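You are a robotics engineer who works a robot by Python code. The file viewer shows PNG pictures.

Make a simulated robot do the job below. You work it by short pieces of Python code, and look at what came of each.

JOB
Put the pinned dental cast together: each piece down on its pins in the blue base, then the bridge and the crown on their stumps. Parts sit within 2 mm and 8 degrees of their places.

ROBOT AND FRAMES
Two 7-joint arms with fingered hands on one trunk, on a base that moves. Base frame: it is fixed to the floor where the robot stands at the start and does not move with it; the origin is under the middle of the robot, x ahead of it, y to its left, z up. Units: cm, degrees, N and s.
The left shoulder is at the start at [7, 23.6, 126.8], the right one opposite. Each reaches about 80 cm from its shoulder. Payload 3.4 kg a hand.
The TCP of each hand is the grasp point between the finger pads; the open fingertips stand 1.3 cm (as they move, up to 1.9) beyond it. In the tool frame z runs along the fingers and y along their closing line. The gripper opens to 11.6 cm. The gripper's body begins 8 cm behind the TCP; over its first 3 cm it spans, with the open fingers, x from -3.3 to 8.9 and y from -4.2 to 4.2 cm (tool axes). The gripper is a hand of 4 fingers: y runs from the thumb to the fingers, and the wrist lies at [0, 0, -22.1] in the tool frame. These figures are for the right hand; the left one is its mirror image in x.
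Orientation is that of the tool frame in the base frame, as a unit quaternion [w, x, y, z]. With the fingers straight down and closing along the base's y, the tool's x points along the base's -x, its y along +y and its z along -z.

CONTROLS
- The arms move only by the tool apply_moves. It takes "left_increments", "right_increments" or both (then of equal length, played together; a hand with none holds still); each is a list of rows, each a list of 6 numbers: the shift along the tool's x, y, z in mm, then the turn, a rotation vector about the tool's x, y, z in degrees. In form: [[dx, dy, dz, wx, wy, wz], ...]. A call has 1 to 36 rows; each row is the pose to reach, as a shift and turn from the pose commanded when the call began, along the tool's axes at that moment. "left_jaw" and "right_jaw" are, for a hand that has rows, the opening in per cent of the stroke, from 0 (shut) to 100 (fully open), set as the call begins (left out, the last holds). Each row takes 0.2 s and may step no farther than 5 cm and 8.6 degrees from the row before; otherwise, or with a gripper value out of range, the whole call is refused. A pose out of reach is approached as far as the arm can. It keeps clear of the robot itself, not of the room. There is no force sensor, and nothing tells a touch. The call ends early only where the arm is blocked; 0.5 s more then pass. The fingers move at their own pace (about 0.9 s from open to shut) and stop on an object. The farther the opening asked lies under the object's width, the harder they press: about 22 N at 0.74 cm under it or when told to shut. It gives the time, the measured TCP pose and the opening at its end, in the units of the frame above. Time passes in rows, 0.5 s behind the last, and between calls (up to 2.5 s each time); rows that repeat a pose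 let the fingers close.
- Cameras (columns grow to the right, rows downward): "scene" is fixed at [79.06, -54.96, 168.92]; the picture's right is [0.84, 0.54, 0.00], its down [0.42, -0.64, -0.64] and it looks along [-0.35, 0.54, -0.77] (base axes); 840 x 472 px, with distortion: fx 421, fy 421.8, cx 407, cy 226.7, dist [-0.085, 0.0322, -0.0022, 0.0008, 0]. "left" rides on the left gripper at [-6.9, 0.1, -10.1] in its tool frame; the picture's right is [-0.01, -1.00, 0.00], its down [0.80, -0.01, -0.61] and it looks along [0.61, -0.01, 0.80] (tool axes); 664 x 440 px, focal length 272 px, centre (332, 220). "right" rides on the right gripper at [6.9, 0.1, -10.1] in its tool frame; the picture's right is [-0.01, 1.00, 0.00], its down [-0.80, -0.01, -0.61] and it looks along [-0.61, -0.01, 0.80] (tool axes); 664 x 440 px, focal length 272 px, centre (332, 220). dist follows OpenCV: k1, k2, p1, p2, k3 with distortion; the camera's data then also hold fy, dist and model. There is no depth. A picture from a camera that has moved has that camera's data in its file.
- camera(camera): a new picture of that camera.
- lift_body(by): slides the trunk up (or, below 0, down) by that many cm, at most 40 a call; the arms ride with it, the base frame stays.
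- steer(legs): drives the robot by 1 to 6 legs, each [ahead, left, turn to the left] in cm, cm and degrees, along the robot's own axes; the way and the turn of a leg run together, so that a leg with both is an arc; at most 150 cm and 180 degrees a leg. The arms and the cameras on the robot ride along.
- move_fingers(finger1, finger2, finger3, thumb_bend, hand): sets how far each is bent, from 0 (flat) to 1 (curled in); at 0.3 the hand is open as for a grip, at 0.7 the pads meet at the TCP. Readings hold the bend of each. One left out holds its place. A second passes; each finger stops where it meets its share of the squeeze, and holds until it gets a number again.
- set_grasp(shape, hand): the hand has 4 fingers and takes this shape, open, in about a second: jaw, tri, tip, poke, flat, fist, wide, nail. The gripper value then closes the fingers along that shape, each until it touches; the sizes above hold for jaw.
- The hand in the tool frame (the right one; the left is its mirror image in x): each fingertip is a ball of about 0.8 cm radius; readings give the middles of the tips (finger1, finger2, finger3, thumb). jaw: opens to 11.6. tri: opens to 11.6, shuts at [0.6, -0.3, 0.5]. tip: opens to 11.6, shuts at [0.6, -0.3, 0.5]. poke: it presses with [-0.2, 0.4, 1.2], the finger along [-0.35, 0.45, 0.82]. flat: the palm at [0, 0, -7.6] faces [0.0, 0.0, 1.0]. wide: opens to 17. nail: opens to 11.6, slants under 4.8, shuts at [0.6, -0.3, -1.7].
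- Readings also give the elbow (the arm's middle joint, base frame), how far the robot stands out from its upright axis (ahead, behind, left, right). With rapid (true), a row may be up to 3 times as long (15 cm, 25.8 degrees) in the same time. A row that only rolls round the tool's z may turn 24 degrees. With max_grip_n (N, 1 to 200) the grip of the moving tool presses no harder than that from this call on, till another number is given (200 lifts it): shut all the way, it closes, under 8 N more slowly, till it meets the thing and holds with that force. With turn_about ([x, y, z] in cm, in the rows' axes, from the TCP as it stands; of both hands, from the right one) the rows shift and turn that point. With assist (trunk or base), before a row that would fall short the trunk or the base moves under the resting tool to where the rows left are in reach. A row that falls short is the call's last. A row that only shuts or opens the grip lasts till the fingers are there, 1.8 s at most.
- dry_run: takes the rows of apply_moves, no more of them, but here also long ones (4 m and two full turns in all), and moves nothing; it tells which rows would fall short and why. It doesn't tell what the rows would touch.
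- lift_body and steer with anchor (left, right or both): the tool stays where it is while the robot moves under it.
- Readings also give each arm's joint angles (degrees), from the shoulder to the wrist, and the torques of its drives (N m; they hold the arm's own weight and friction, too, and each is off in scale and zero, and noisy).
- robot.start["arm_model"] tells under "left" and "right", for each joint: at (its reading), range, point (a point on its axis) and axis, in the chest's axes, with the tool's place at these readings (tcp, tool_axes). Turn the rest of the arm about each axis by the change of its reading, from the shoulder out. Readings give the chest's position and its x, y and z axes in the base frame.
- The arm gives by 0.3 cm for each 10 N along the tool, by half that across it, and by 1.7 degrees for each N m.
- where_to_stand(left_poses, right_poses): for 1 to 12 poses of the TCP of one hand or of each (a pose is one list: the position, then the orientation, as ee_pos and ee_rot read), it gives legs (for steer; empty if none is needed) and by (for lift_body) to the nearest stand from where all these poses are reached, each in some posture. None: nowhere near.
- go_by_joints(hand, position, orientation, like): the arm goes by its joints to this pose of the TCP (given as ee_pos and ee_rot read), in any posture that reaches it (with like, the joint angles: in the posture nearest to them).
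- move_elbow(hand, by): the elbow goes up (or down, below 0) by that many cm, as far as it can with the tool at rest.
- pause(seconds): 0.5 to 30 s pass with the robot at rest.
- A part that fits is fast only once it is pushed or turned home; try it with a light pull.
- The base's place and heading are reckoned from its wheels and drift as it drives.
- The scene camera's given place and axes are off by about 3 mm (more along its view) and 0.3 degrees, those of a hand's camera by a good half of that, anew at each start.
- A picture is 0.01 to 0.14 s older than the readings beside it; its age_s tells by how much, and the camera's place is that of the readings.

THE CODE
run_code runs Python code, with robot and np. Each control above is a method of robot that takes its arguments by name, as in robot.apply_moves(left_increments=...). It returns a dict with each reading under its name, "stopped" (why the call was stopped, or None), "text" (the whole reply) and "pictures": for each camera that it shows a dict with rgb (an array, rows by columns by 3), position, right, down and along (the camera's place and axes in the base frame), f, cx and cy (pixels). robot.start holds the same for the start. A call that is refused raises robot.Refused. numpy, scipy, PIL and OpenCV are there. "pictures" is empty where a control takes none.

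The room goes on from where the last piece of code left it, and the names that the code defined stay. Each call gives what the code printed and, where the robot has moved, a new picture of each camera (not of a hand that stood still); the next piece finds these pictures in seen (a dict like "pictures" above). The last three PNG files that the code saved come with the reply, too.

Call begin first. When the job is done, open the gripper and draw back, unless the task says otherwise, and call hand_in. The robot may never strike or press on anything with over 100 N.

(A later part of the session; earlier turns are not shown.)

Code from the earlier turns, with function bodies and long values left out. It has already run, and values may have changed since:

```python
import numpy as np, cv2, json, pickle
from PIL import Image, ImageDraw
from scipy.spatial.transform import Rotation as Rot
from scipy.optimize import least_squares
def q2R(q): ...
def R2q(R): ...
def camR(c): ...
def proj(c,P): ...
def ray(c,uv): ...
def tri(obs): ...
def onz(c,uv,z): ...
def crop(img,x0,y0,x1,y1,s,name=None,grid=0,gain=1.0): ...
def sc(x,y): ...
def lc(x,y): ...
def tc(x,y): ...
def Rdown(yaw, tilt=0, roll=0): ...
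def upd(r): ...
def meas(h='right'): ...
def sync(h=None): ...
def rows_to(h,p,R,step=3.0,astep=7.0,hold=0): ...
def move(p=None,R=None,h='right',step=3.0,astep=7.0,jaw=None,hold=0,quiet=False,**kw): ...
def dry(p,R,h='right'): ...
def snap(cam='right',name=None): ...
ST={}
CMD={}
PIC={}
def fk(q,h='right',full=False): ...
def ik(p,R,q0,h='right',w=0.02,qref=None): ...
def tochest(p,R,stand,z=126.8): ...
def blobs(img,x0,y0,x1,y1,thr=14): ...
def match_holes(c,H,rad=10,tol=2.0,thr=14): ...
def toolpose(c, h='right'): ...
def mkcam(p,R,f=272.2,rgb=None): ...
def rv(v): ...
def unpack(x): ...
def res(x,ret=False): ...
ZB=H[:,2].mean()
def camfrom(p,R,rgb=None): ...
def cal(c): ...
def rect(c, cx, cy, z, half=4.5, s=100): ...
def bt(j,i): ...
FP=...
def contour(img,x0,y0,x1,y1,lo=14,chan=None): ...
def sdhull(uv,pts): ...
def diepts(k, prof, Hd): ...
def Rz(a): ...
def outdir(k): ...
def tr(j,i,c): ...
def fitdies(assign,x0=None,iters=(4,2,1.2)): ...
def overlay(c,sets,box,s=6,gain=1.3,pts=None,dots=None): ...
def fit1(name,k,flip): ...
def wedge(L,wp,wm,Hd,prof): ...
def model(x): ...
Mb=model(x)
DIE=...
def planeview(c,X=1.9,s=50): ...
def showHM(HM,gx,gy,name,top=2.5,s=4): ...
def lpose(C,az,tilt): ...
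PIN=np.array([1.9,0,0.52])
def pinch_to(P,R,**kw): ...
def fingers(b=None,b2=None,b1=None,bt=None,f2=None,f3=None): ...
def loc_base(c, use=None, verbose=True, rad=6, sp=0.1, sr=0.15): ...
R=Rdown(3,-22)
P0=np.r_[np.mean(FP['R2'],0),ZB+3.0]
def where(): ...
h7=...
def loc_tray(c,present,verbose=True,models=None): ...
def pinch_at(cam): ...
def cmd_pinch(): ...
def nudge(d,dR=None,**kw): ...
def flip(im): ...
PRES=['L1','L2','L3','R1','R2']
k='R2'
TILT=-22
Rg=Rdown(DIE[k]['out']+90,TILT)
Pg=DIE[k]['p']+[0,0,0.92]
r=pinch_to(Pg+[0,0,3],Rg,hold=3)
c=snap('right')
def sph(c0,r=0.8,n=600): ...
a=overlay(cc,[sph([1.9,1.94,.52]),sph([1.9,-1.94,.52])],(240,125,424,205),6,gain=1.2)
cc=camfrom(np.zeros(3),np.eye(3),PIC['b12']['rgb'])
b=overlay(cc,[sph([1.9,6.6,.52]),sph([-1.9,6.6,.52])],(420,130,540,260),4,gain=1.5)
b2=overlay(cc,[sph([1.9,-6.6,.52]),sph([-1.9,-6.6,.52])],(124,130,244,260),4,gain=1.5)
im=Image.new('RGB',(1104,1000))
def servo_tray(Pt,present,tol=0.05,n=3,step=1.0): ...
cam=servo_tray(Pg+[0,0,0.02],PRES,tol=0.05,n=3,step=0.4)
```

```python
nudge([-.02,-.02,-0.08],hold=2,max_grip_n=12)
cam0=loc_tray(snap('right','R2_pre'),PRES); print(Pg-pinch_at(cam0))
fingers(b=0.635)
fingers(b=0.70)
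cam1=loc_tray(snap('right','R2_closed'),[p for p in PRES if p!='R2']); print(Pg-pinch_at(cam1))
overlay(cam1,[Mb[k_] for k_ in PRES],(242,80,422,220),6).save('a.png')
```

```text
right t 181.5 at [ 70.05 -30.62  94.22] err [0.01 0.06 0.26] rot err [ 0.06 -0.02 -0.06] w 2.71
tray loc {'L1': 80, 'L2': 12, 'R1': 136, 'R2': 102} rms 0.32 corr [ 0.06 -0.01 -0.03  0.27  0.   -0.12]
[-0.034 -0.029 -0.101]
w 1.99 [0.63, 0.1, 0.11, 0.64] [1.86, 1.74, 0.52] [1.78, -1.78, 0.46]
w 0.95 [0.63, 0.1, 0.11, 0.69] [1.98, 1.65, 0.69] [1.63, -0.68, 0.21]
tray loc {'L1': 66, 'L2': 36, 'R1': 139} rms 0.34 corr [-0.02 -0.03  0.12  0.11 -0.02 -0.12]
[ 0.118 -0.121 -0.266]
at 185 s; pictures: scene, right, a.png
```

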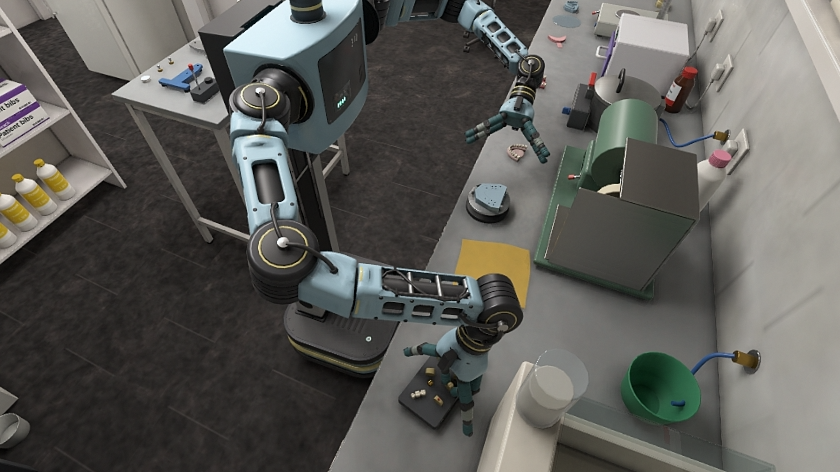

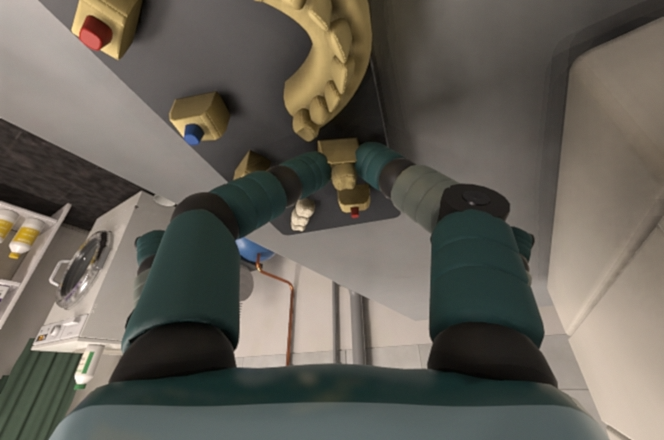

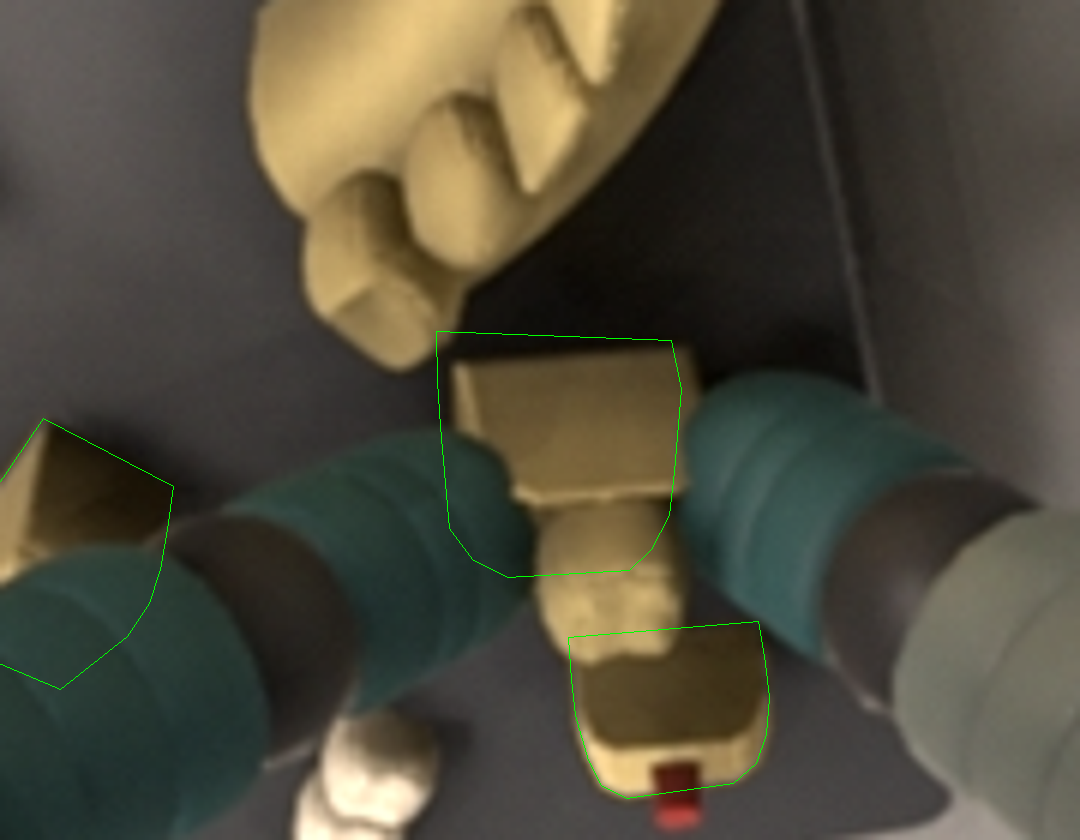

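```python
print(ST['right_ee_pos'],CMD['right'][0])
fingers(b=0.61)
c=snap('right','R2_open'); cam1=loc_tray(c,[p for p in PRES if p!='R2']); print(Pg-pinch_at(cam1),ST['right_ee_pos'])
overlay(cam1,[Mb[k_] for k_ in PRES],(242,80,422,220),6).save('a.png')
```

```text
[70.03, -30.37, 94.17] [ 70.042 -30.682  93.962]
w 2.08 [0.64, 0.1, 0.11, 0.61] [1.85, 1.69, 0.61] [1.61, -1.94, 0.26]
tray loc {'L1': 77, 'L2': 20, 'R1': 140} rms 0.31 corr [-0.03  0.02  0.03  0.17  0.01 -0.24]
[ 0.103 -0.077 -0.184] [70.08, -30.47, 94.18]
at 186 s; pictures: scene, right, a.png
```

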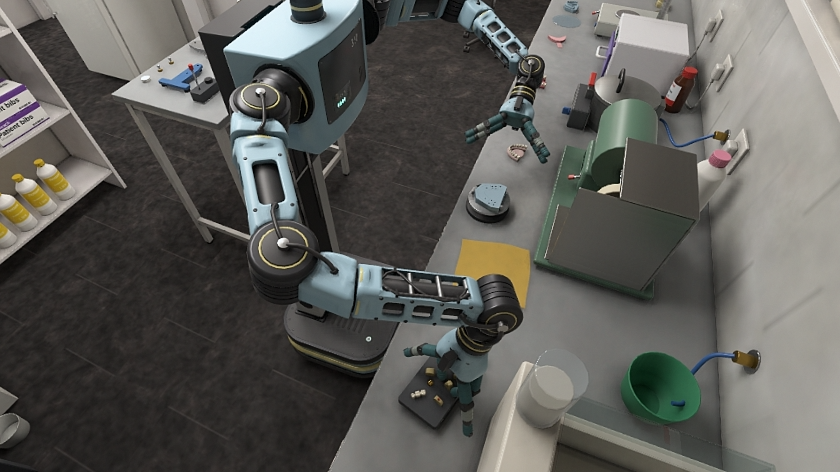

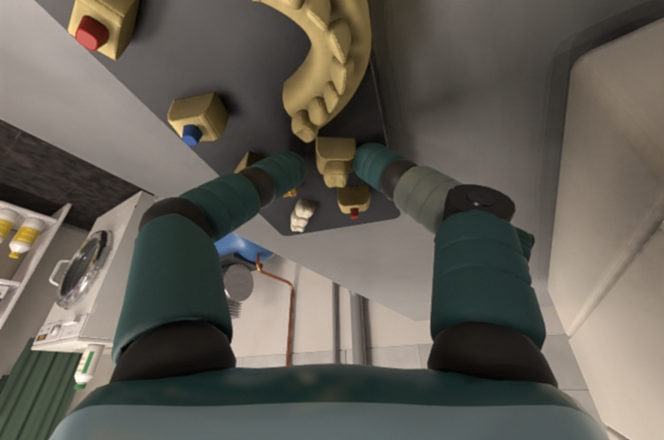

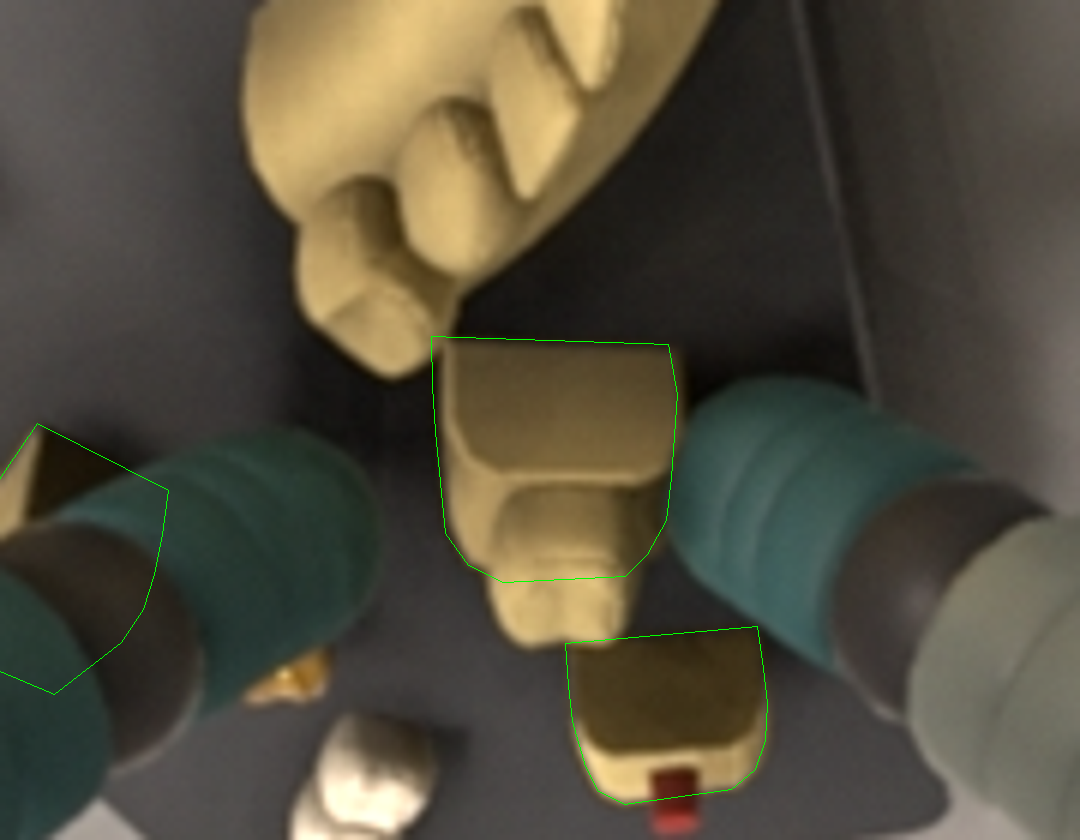

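```python
nudge([0,0,0.35],hold=1); print(ST['right_fingertips'])
fingers(b=0.60)
nudge([0,0,1.0],hold=1,step=.5); print(ST['right_fingertips'])
nudge([0,0,3.0],hold=1)
c=snap('right'); cam1=loc_tray(c,[p for p in PRES if p!='R2'])
overlay(cam1,[Mb[k_] for k_ in PRES],(212,20,452,220),4).save('b.png')
pinch_to([64,-14,106],Rdown(-50,-10)); pinch_to([58,8,104],Rdown(10,0))
fingers(b=0.63,b2=0.5); upd(robot.pause(seconds=1.5))
r=pinch_to([55.5,17,101.0],Rdown(100,0),hold=2)
c=snap('left','lfing2'); flip(crop(c['rgb'],232,80,432,220,6,gain=1.3)).save('a.png')
```

```text
right t 186.6 at [ 70.15 -30.59  94.3 ] err [ 0.11  0.09 -0.01] rot err [-0.16  0.14  0.09] w 2.85
[[1.96, 2.33, 0.7], [-1.88, 8.38, -0.5], [-1.88, -8.38, -0.53], [1.77, -1.95, 0.29]]
w 3.0 [0.6, 0.1, 0.11, 0.6] [1.93, 2.24, 0.58] [1.9, -2.26, 0.39]
right t 188.5 at [ 70.07 -30.47  95.38] err [0.03 0.21 0.07] rot err [-0.19 -0.02  0.12] w 3.0
[[1.93, 2.24, 0.58], [-1.88, 8.38, -0.5], [-1.88, -8.38, -0.53], [1.9, -2.26, 0.39]]
right t 189.3 at [ 70.12 -30.78  98.41] err [ 0.08 -0.1   0.1 ] rot err [ 0.14 -0.1   0.05] w 3.0
tray loc {'L1': 77, 'L2': 96, 'R1': 126} rms 0.28 corr [ 0.    0.08  0.02  0.02 -0.04 -0.12]
right t 192.1 at [ 65.21 -15.49 107.  ] err [ 0.07 -0.13  0.16] rot err [ 0.05  0.09 -0.36] w 3.0
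right t 195.3 at [ 59.98   8.54 104.7 ] err [0.11 0.21 0.18] rot err [ 0.22  0.13 -0.02] w 3.0
w 2.22 [0.63, 0.32, 0.35, 0.62] [1.91, 1.84, 0.55] [1.91, -1.9, 0.39]
right t 201.7 at [ 55.4   19.   101.55] err [0.23 0.13 0.03] rot err [-0.32 -0.03 -0.18] w 2.22
at 202 s; pictures: scene, right, b.png, a.png
```

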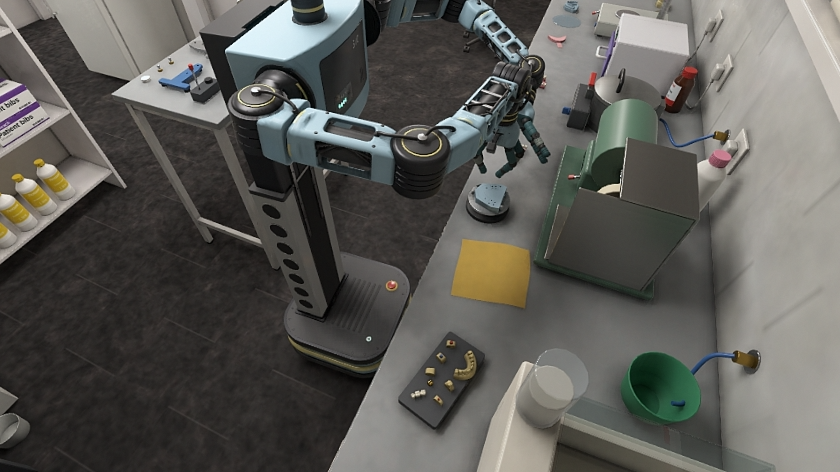

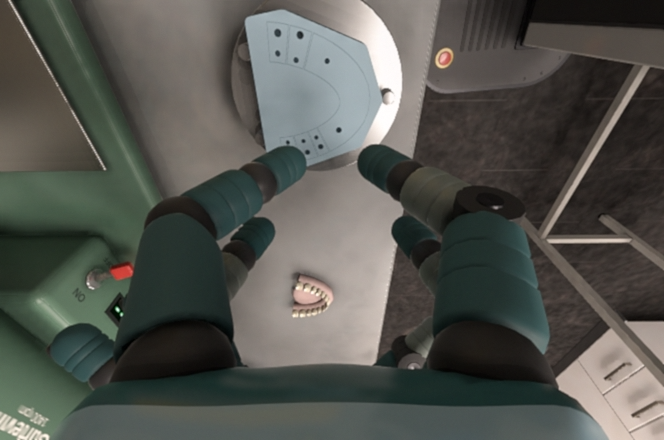

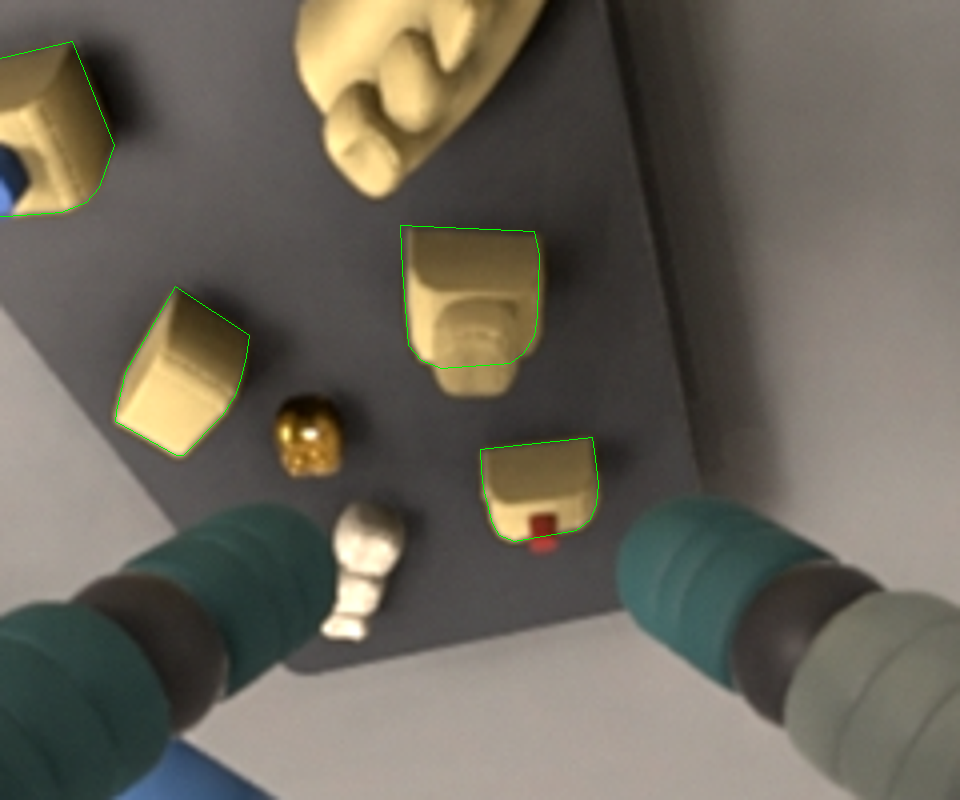

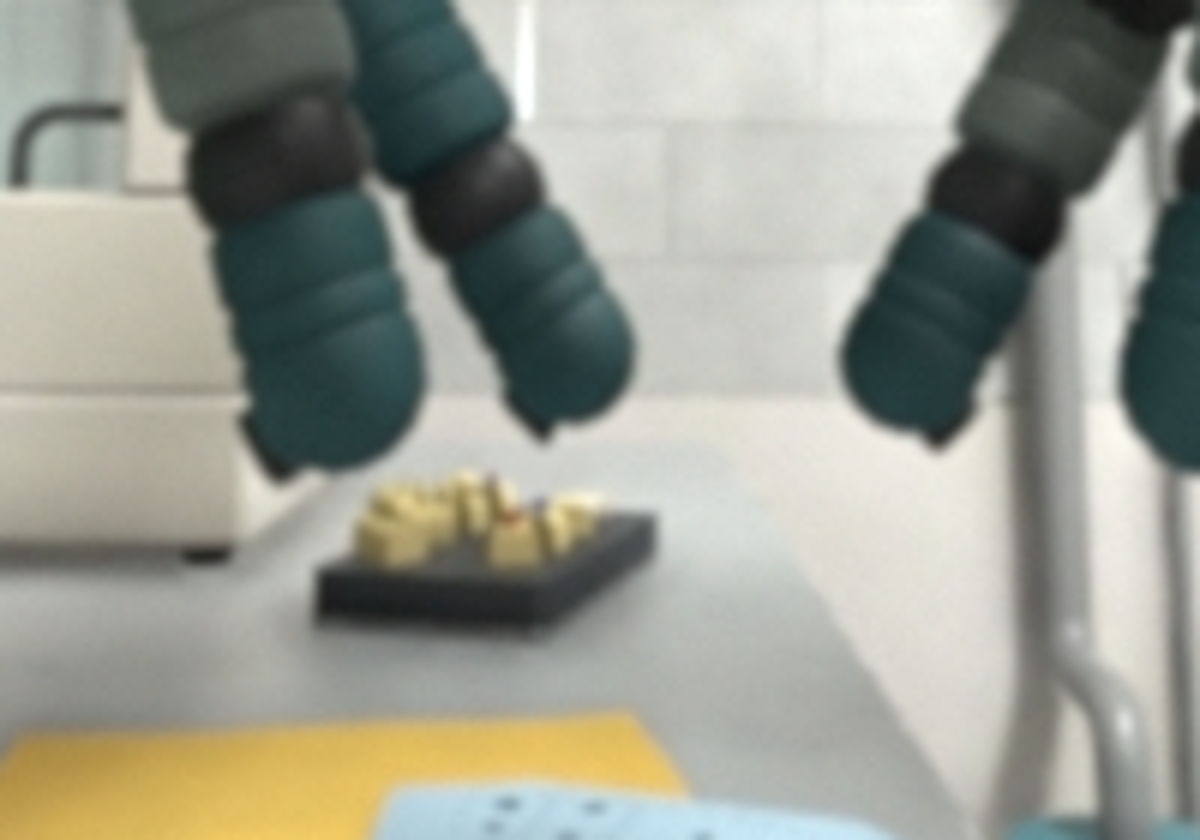

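```python
r=pinch_to([55.5,16,100.5],Rdown(10,-22),hold=2)
fingers(b=0.62)
for b in [0.635,0.645,0.655,0.66,0.665,0.67,0.635]:
    fingers(b=b); c=snap('right'); g=c['rgb'].astype(float).mean(2)
c=snap('left','lfing3'); flip(crop(c['rgb'],262,110,402,220,8,gain=1.5)).save('a.png')
print(c['right_p']+c['right_R']@c['right_tips'][0], proj(c,c['right_p']+c['right_tips']@c['right_R'].T), c['position'])
```

```text
right t 205.0 at [ 57.35  16.41 101.71] err [0.31 0.14 0.02] rot err [ 0.11 -0.09 -0.28] w 2.22
w 2.42 [0.62, 0.5, 0.5, 0.62] [1.88, 1.81, 0.43] [1.91, -1.9, 0.39]
w 2.22 [0.63, 0.5, 0.5, 0.62] [1.93, 1.87, 0.52] [1.91, -1.9, 0.39]
w 1.83 [0.64, 0.5, 0.5, 0.64] [1.89, 1.7, 0.52] [1.93, -1.68, 0.36]
w 1.65 [0.65, 0.5, 0.5, 0.64] [1.87, 1.61, 0.5] [1.88, -1.57, 0.4]
w 1.26 [0.66, 0.5, 0.5, 0.65] [1.89, 1.39, 0.5] [1.9, -1.43, 0.39]
w 1.26 [0.66, 0.5, 0.5, 0.65] [1.89, 1.39, 0.5] [1.9, -1.43, 0.39]
w 1.03 [0.67, 0.5, 0.5, 0.66] [1.83, 1.18, 0.5] [1.92, -1.3, 0.39]
w 2.01 [0.63, 0.5, 0.5, 0.63] [1.88, 1.78, 0.46] [1.85, -1.85, 0.4]
[ 55.49   17.907 100.568] [[307.492 152.408]
 [368.968 177.064]
 [356.19  175.26 ]
 [311.748 157.185]] [ 54.    34.99 101.89]
at 212 s; pictures: scene, right, a.png
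```

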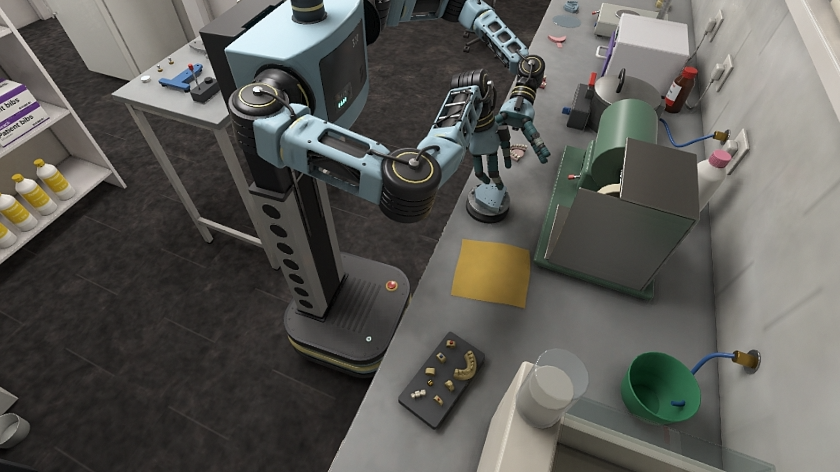

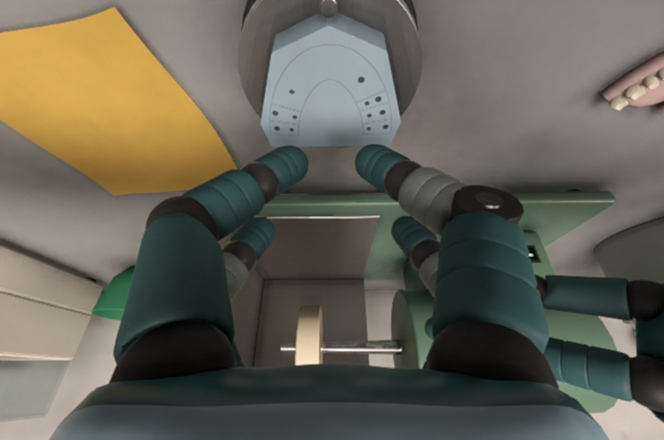

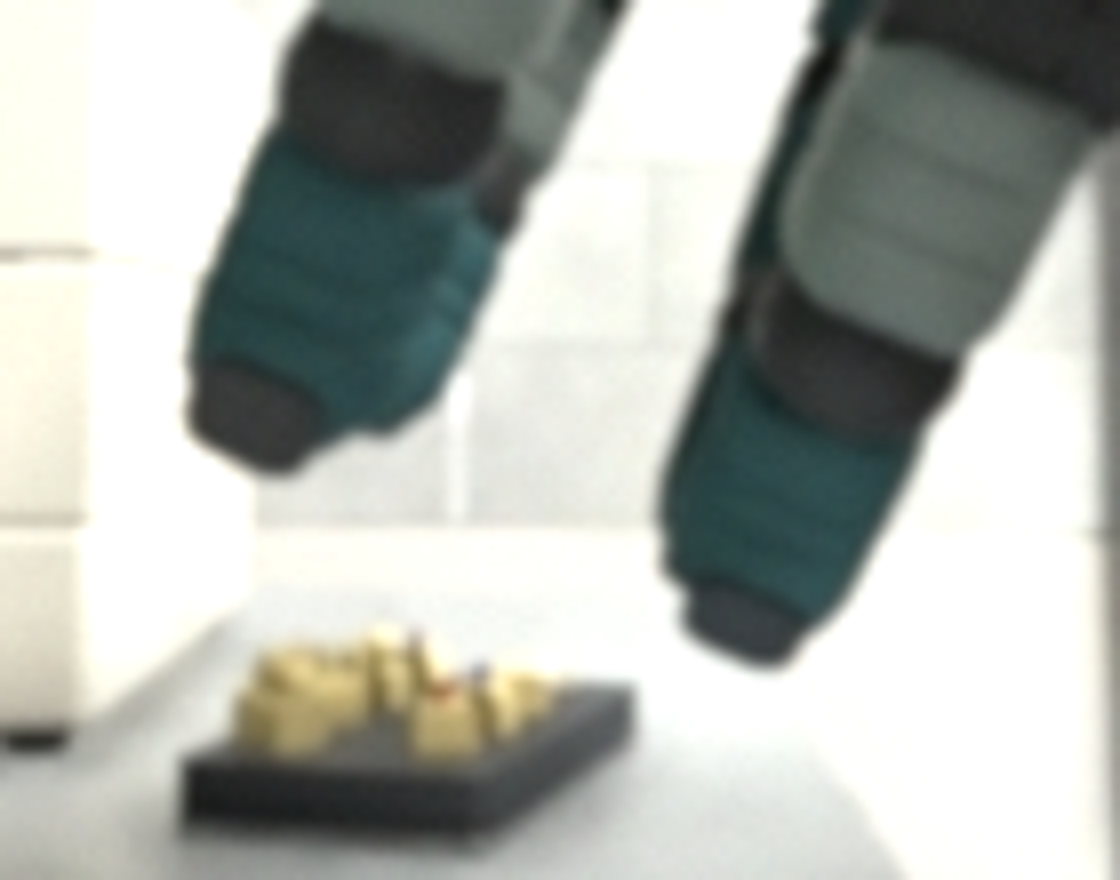

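```python
pinch_to([56.5,13,102],Rdown(55,0))
r=pinch_to([55.5,17,100.0],Rdown(100,0),hold=2)
r=move([56,13,104],Rdown(100,0))
upd(robot.set_grasp(shape='nail',hand='right')); move(jaw=25,hold=4,max_grip_n=200)
r=move([55.5,19,100.0],Rdown(100,0),hold=2)
def sideview(c,X_=1.9,s=100,half=4,z0=-4,z1=1.5):
    p,R=c['right_p'],c['right_R']
    jj,ii=np.meshgrid(np.arange(int(2*half*s)),np.arange(int((z1-z0)*s)))
    P=np.stack([np.full(ii.shape,X_),(jj+.5)/s-half,(ii+.5)/s+z0],-1).reshape(-1,3)@R.T+p
    uv=proj(c,P).reshape(*ii.shape,2).astype(np.float32)
    im=np.clip(cv2.remap(c['rgb'],uv[...,0],uv[...,1],cv2.INTER_CUBIC)*1.3,0,255).astype(np.uint8).copy()
    im[::s//2,::6]=(255,255,0); im[::6,::s//2]=(255,255,0); im[int(-z0*s),:]=(255,0,0); im[:,half*s]=(255,0,0); return im
out=[]
for j in (20,15,9):
    r=move(jaw=j,hold=4,quiet=True); print(r['right_grip_width'],r['right_bend'],r['right_fingertips']); out.append(sideview(snap('left','nailside%d'%j),-1.9,z1=0.5))
r=fingers(f2=0.3); upd(robot.pause(seconds=1.0)); print(ST['right_fingertips'],ST['right_shape'],ST['right_bend']); out.append(sideview(snap('left'),-1.9,z1=0.5))
Image.fromarray(np.vstack([np.hstack(out[:2]),np.hstack(out[2:])])).save('a.png')
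```

```text
right t 214.4 at [ 57.67  14.68 102.53] err [0.08 0.12 0.01] rot err [ 0.    0.   -0.08] w 2.06
right t 216.5 at [ 55.39  19.06 100.59] err [0.22 0.19 0.07] rot err [ 0.1  -0.23 -0.27] w 2.06
right t 217.6 at [ 56.08  13.22 103.96] err [ 0.08  0.22 -0.04] rot err [ 0.35 -0.29 -0.34] w 2.06
right t 221.0 at [ 56.11  13.21 103.97] err [ 0.11  0.21 -0.03] rot err [-0.06 -0.25 -0.18] w 2.93
right t 222.6 at [55.55 19.2  99.83] err [ 0.05  0.2  -0.17] rot err [-0.06 -0.25 -0.18] w 2.93
2.32 [0.67, 0.67, 0.67, 0.48] [[1.93, 2.03, -1.68], [-1.88, 2.04, -1.71], [-1.87, -1.96, -1.72], [1.95, -1.97, -1.71]]
1.67 [0.7, 0.7, 0.7, 0.48] [[1.85, 1.64, -1.72], [-1.84, 1.69, -1.85], [-1.91, -1.69, -1.84], [1.89, -1.55, -1.81]]
1.07 [0.72, 0.72, 0.72, 0.48] [[1.87, 1.29, -1.83], [-1.86, 1.32, -1.73], [-1.92, -1.28, -1.69], [1.92, -1.34, -1.67]]
w 1.14 [0.72, 0.63, 0.72, 0.48] [1.87, 1.29, -1.83] [1.92, -1.34, -1.67]
[[1.87, 1.29, -1.83], [-1.91, 3.23, 0.12], [-1.92, -1.28, -1.69], [1.92, -1.34, -1.67]] fingers [0.72, 0.54, 0.72, 0.48]
at 230 s; pictures: scene, right, a.png
```

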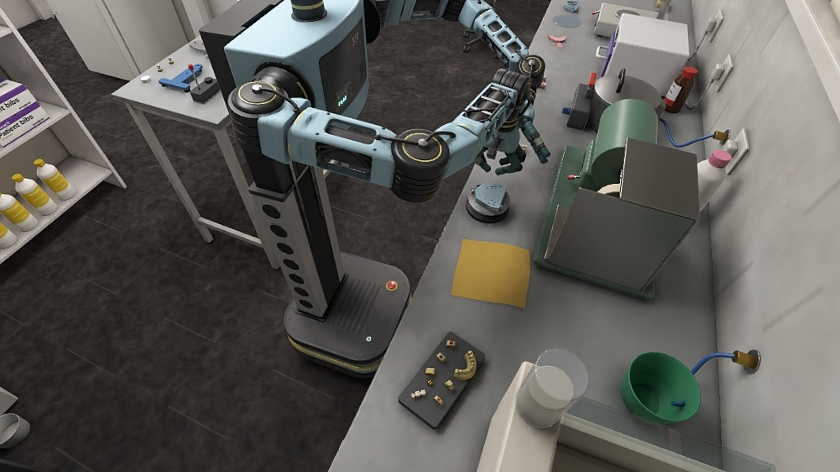

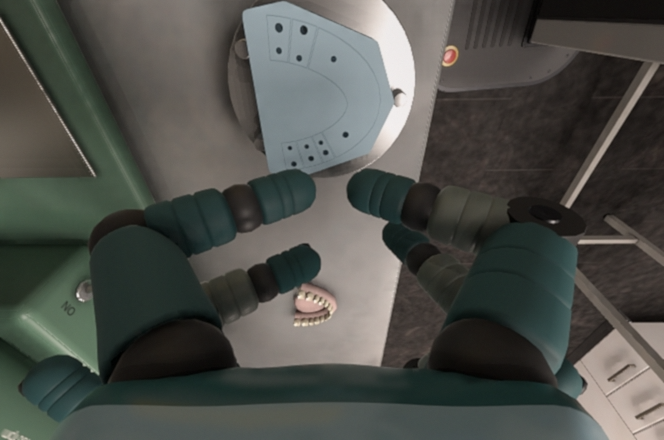

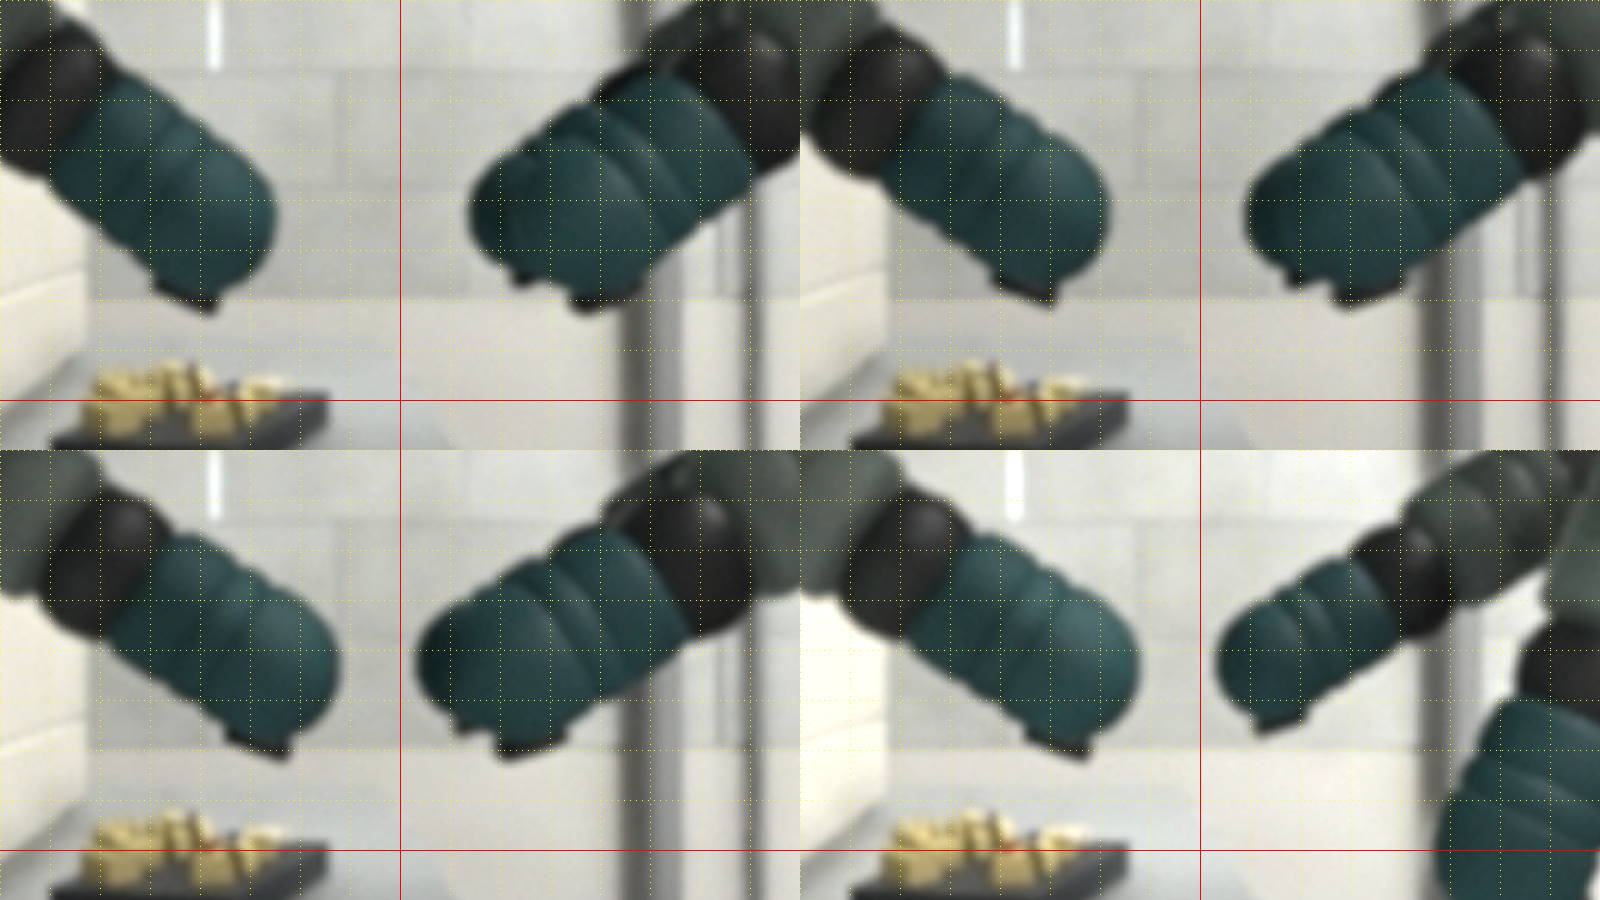

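```python
move([56.5,12,105],Rdown(100,0)); move([60,0,108],Rdown(30,-10))
upd(robot.set_grasp(shape='jaw',hand='right')); r=move(jaw=26,hold=5); print(r['right_fingertips'])
fingers(b=0.615,b2=0.1)
pinch_to([64,-14,106],Rdown(-50,-22))
pinch_to(Pg+[0,0,8],Rg); r=pinch_to(Pg+[0,0,3],Rg,hold=3); print(r['right_fingertips'])
def refit_die(cam,k):
    # planar pose of one die on the tray, from one located picture
    ct=contour(cam['rgb'],150,2,520,340); c0=Mb[k].mean(0)*[1,1,0]; x=np.zeros(3)
    mod=lambda x:(Mb[k]-c0)@Rz(x[2]).T+c0+[x[0],x[1],0]
    for tol in(4,1.5):
        sd,nn=sdhull(proj(cam,mod(x)),ct); pts=ct[(np.abs(sd)<tol)&((nn*ct[:,2:]).sum(1)>0.9)]
        x=least_squares(lambda x:sdhull(proj(cam,mod(x)),pts)[0]/.3,x,loss='soft_l1',x_scale=[.1,.1,3]).x
    return x,mod(x)
cam=loc_tray(snap('right'),[p for p in PRES if p!='R2']); x,M_=refit_die(cam,'R2'); print(x)
overlay(cam,[M_],(262,50,402,170),6).save('a.png')
```

```text
right t 230.9 at [ 56.71  12.13 104.9 ] err [ 0.21  0.13 -0.1 ] rot err [ 0.1  -0.24 -0.18] w 1.15
right t 233.7 at [ 60.04  -0.12 107.92] err [ 0.04 -0.12 -0.08] rot err [-0.02 -0.09 -0.23] w 1.15
right t 237.2 at [ 60.04  -0.12 107.92] err [ 0.04 -0.12 -0.08] rot err [-0.02 -0.09 -0.23] w 2.88
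[[1.93, 2.3, 0.51], [-1.92, 2.32, 0.48], [-1.92, -2.33, 0.45], [1.86, -2.29, 0.42]]
w 2.68 [0.61, 0.29, 0.3, 0.61] [1.87, 2.1, 0.48] [1.95, -2.16, 0.48]
right t 242.1 at [ 65.12 -15.27 107.19] err [ 0.11 -0.07 -0.  ] rot err [ 0.05 -0.02  0.12] w 2.68
right t 244.7 at [ 70.11 -30.45 102.14] err [0.02 0.11 0.04] rot err [ 0.05 -0.05 -0.21] w 2.68
right t 245.7 at [ 70.2  -30.53  97.19] err [0.11 0.03 0.09] rot err [0.06 0.01 0.1 ] w 2.68
[[1.87, 2.1, 0.48], [-1.86, 8.33, -0.5], [-1.91, -8.32, -0.52], [1.95, -2.16, 0.48]]
tray loc {'L1': 82, 'L2': 99, 'R1': 130} rms 0.30 corr [-0.02  0.01  0.03  0.08 -0.02 -0.18]
[ 0.031 -0.053  0.641]
at 246 s; pictures: scene, right, a.png
```

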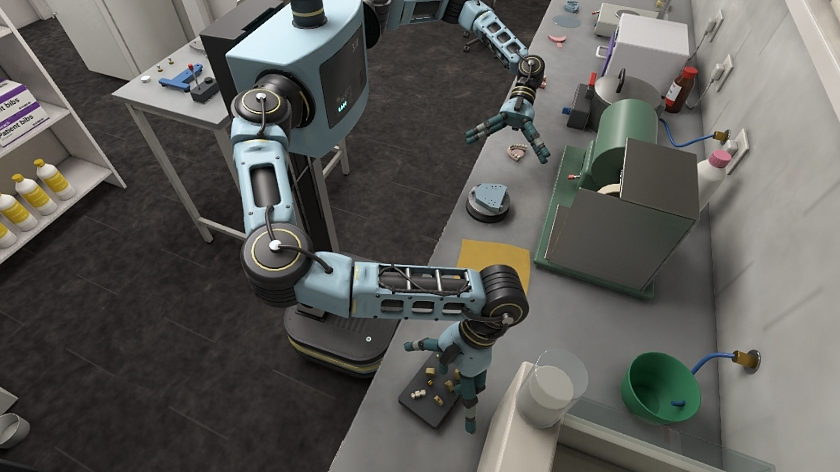

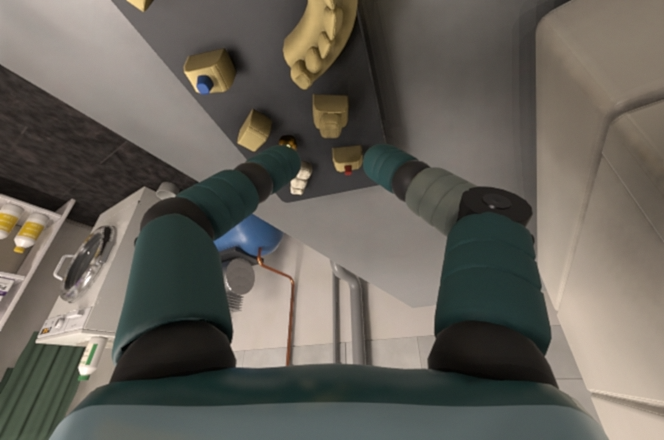

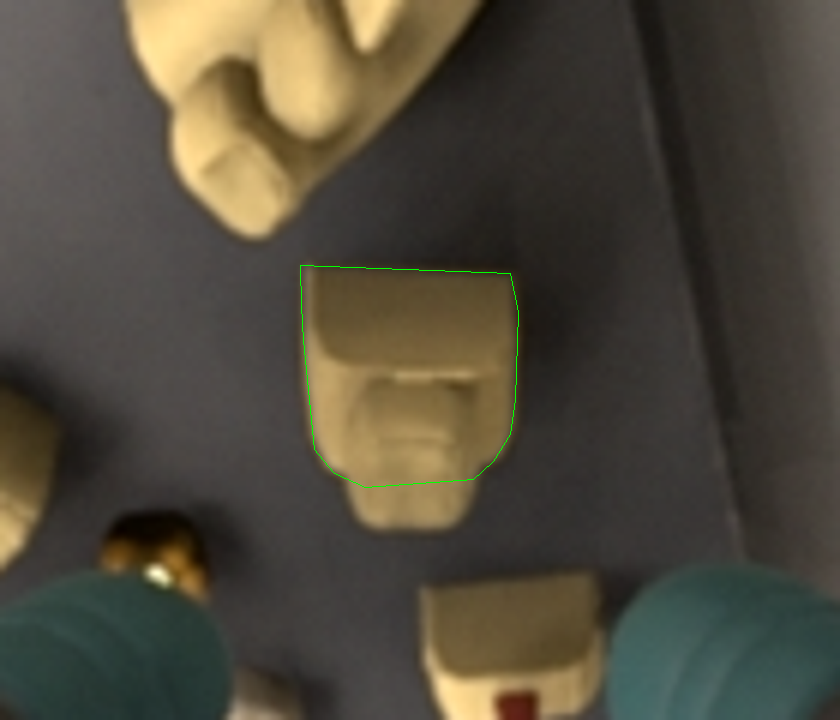

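```python
Mb['R2']=M_; DIE['R2']['p']=DIE['R2']['p']+[x[0],x[1],0]; DIE['R2']['out']+=x[2]
GH=1.13
Pg=DIE['R2']['p']+[0,0,GH]
cam=servo_tray(Pg+[0,0,0.5],PRES,tol=0.08,n=2)
cam=servo_tray(Pg,PRES,tol=0.04,n=4,step=0.25)
print(ST['right_fingertips'],ST['right_ee_pos'],CMD['right'][0])
nudge([0,0,0],max_grip_n=6,quiet=True)
ims=[]
for b in (0.635,0.65,0.662):
    fingers(b=b); c=snap('right'); cam1=loc_tray(c,[p for p in PRES if p!='R2'],verbose=False); print(Pg-pinch_at(cam1))
    ims.append(np.array(overlay(cam1,[Mb['R2']],(272,120,392,200),6)))
Image.fromarray(np.vstack(ims)).save('a.png')
```

```text
err [-0.068 -0.026 -2.381]
 err [-0.008 -0.062  0.033]
 err [-0.007 -0.06  -0.465]
 err [-0.004 -0.024  0.018]
[[1.87, 2.1, 0.48], [-1.86, 8.33, -0.5], [-1.91, -8.32, -0.52], [1.95, -2.16, 0.48]] [70.04, -30.74, 94.28] [ 70.016 -30.649  94.251]
w 2.1 [0.63, 0.1, 0.1, 0.64] [1.92, 1.78, 0.53] [1.92, -1.76, 0.49]
[-0.007 -0.014  0.007]
w 1.58 [0.65, 0.1, 0.1, 0.65] [1.91, 1.61, 0.45] [1.91, -1.54, 0.39]
[-0.005 -0.016  0.004]
w 1.31 [0.65, 0.1, 0.1, 0.67] [1.88, 1.5, 0.48] [1.81, -1.37, 0.52]
[-0.003 -0.032 -0.023]
at 251 s; pictures: scene, right, a.png
```

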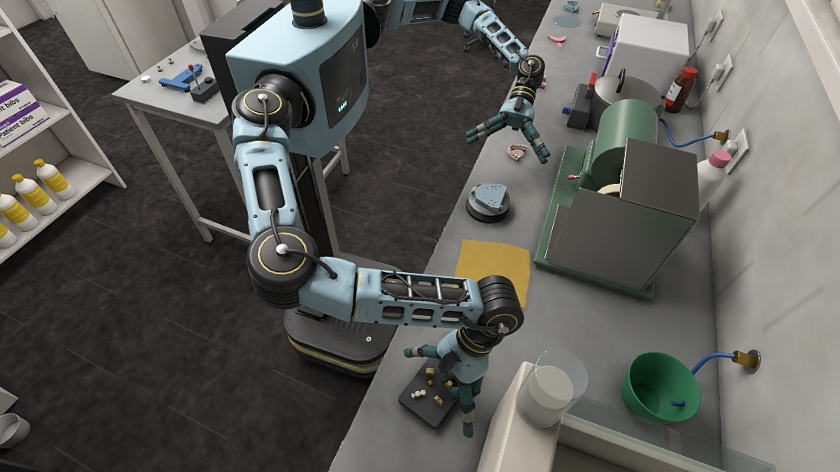

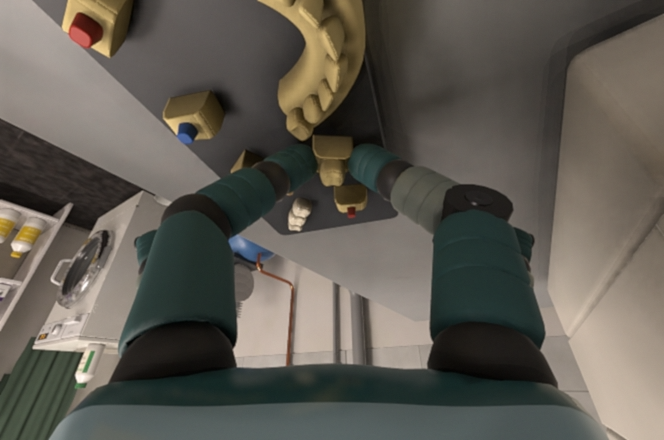

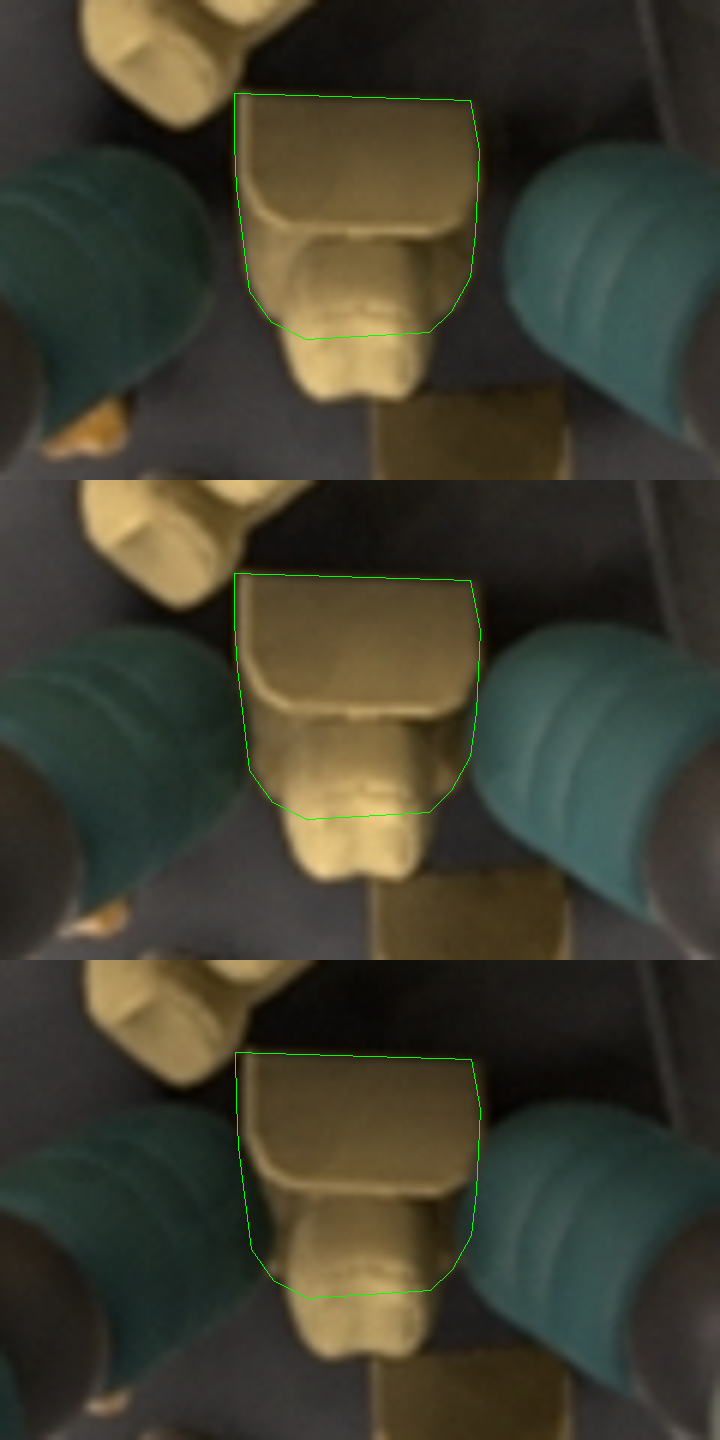

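```python
c_cl=snap('right','R2_closed'); cam_cl=loc_tray(c_cl,[p for p in PRES if p!='R2'])
Mh=(Mb['R2']-cam_cl['tp'])@cam_cl['tR']   # die in the hand frame
ims=[]
for dz in (0.4,0.6,1.0):
    nudge([0,0,dz],step=0.2,hold=1); c=snap('right'); cc=camfrom(np.zeros(3),np.eye(3),c['rgb']); print(ST['right_fingertips'])
    ims.append(np.array(overlay(cc,[Mh],(272,105,392,200),5)))
Image.fromarray(np.vstack(ims)).save('a.png')
```

```text
tray loc {'L1': 77, 'L2': 20, 'R1': 139} rms 0.35 corr [ 0.05  0.04  0.02  0.11  0.   -0.23]
right t 251.7 at [ 70.04 -30.53  94.58] err [ 0.02  0.12 -0.07] rot err [ 0.07 -0.01  0.04] w 1.31
[[1.88, 1.5, 0.48], [-1.86, 8.33, -0.5], [-1.91, -8.32, -0.52], [1.95, -1.27, 0.47]]
right t 252.7 at [ 70.08 -30.62  95.15] err [ 0.06  0.03 -0.1 ] rot err [ 0.23 -0.04  0.03] w 1.3
[[1.88, 1.5, 0.48], [-1.86, 8.33, -0.5], [-1.91, -8.32, -0.52], [1.95, -1.27, 0.47]]
right t 254.1 at [ 70.12 -30.51  96.1 ] err [ 0.1   0.14 -0.15] rot err [0.06 0.01 0.1 ] w 1.3
[[1.88, 1.5, 0.48], [-1.86, 8.33, -0.5], [-1.91, -8.32, -0.52], [1.95, -1.27, 0.47]]
at 254 s; pictures: scene, right, a.png
```

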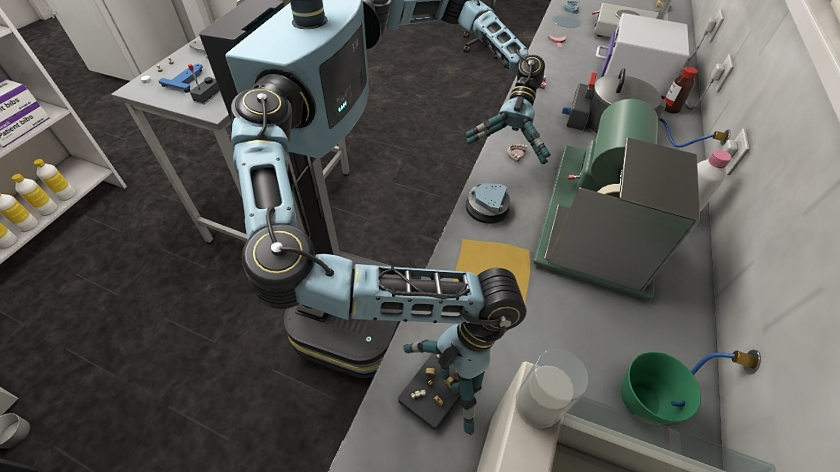

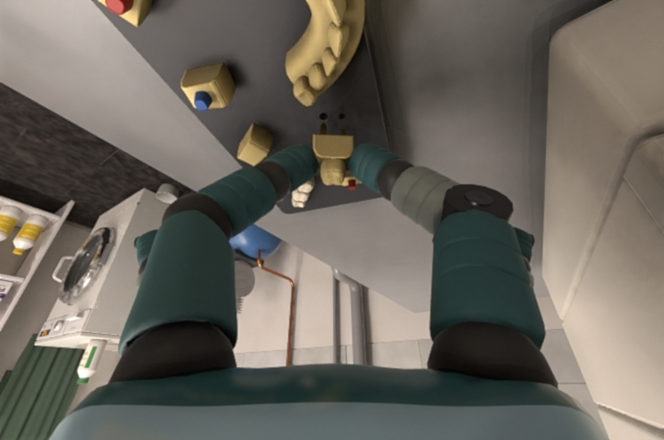

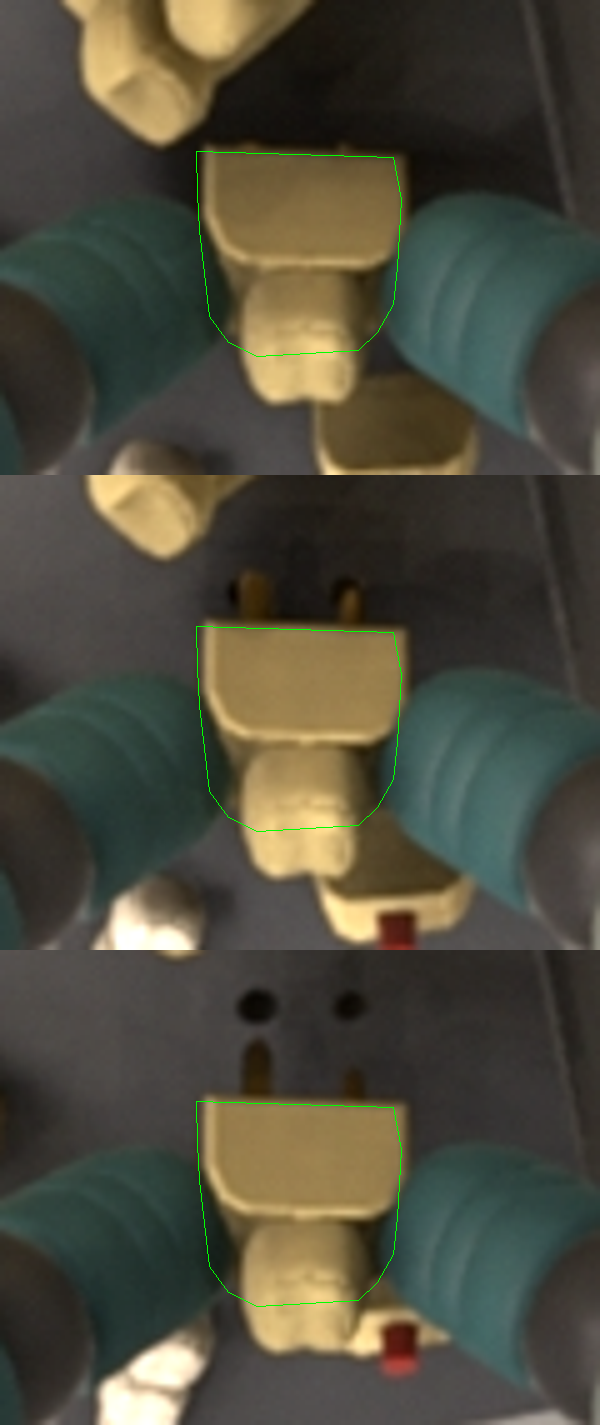

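```python
nudge([0,0,3],step=1.0)
fingers(b2=0.5); upd(robot.pause(seconds=1.5)); print(ST['right_fingertips'])
c=snap('right'); cc=camfrom(np.zeros(3),np.eye(3),c['rgb']); a=np.array(overlay(cc,[Mh],(272,105,392,200),5))
pinch_to([66,-18,102],Rdown(-70,-22),step=2,astep=5)
Rp=Rdown(outdir('R2')+90,-22); Pp=np.r_[np.mean(FP['R2'],0),ZB+GH]
pinch_to(Pp+[0,-6,5.5],Rp,step=2,astep=5); pinch_to(Pp+[0,0,3],Rp,step=1.5,hold=2)
c=snap('right','R2_h'); cc=camfrom(np.zeros(3),np.eye(3),c['rgb']); b=np.array(overlay(cc,[Mh],(272,105,392,200),5))
Image.fromarray(np.hstack([a,b])).save('a.png')
cl=snap('left','R2_hl'); flip(crop(cl['rgb'],280,30,400,160,7,gain=1.2)).save('b.png')
```

```text
right t 255.1 at [ 70.03 -30.59  99.23] err [ 0.01  0.06 -0.02] rot err [ 0.13 -0.08  0.11] w 1.3
w 1.32 [0.65, 0.18, 0.17, 0.67] [1.88, 1.5, 0.48] [1.79, -1.33, 0.54]
[[1.96, 1.6, 0.55], [-1.92, 7.77, -0.03], [-1.95, -7.79, 0.04], [1.73, -1.2, 0.54]]
right t 260.4 at [ 66.67 -19.4  103.22] err [0.13 0.07 0.03] rot err [ 0.03 -0.28 -0.11] w 1.31
right t 264.8 at [ 60.45   8.05 102.87] err [-0.06  0.21 -0.12] rot err [ 0.09 -0.03 -0.03] w 1.25
right t 266.5 at [ 60.62  14.   100.36] err [ 0.11  0.16 -0.13] rot err [-0.02 -0.15 -0.05] w 1.25
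at 267 s; pictures: scene, right, a.png, b.png
```

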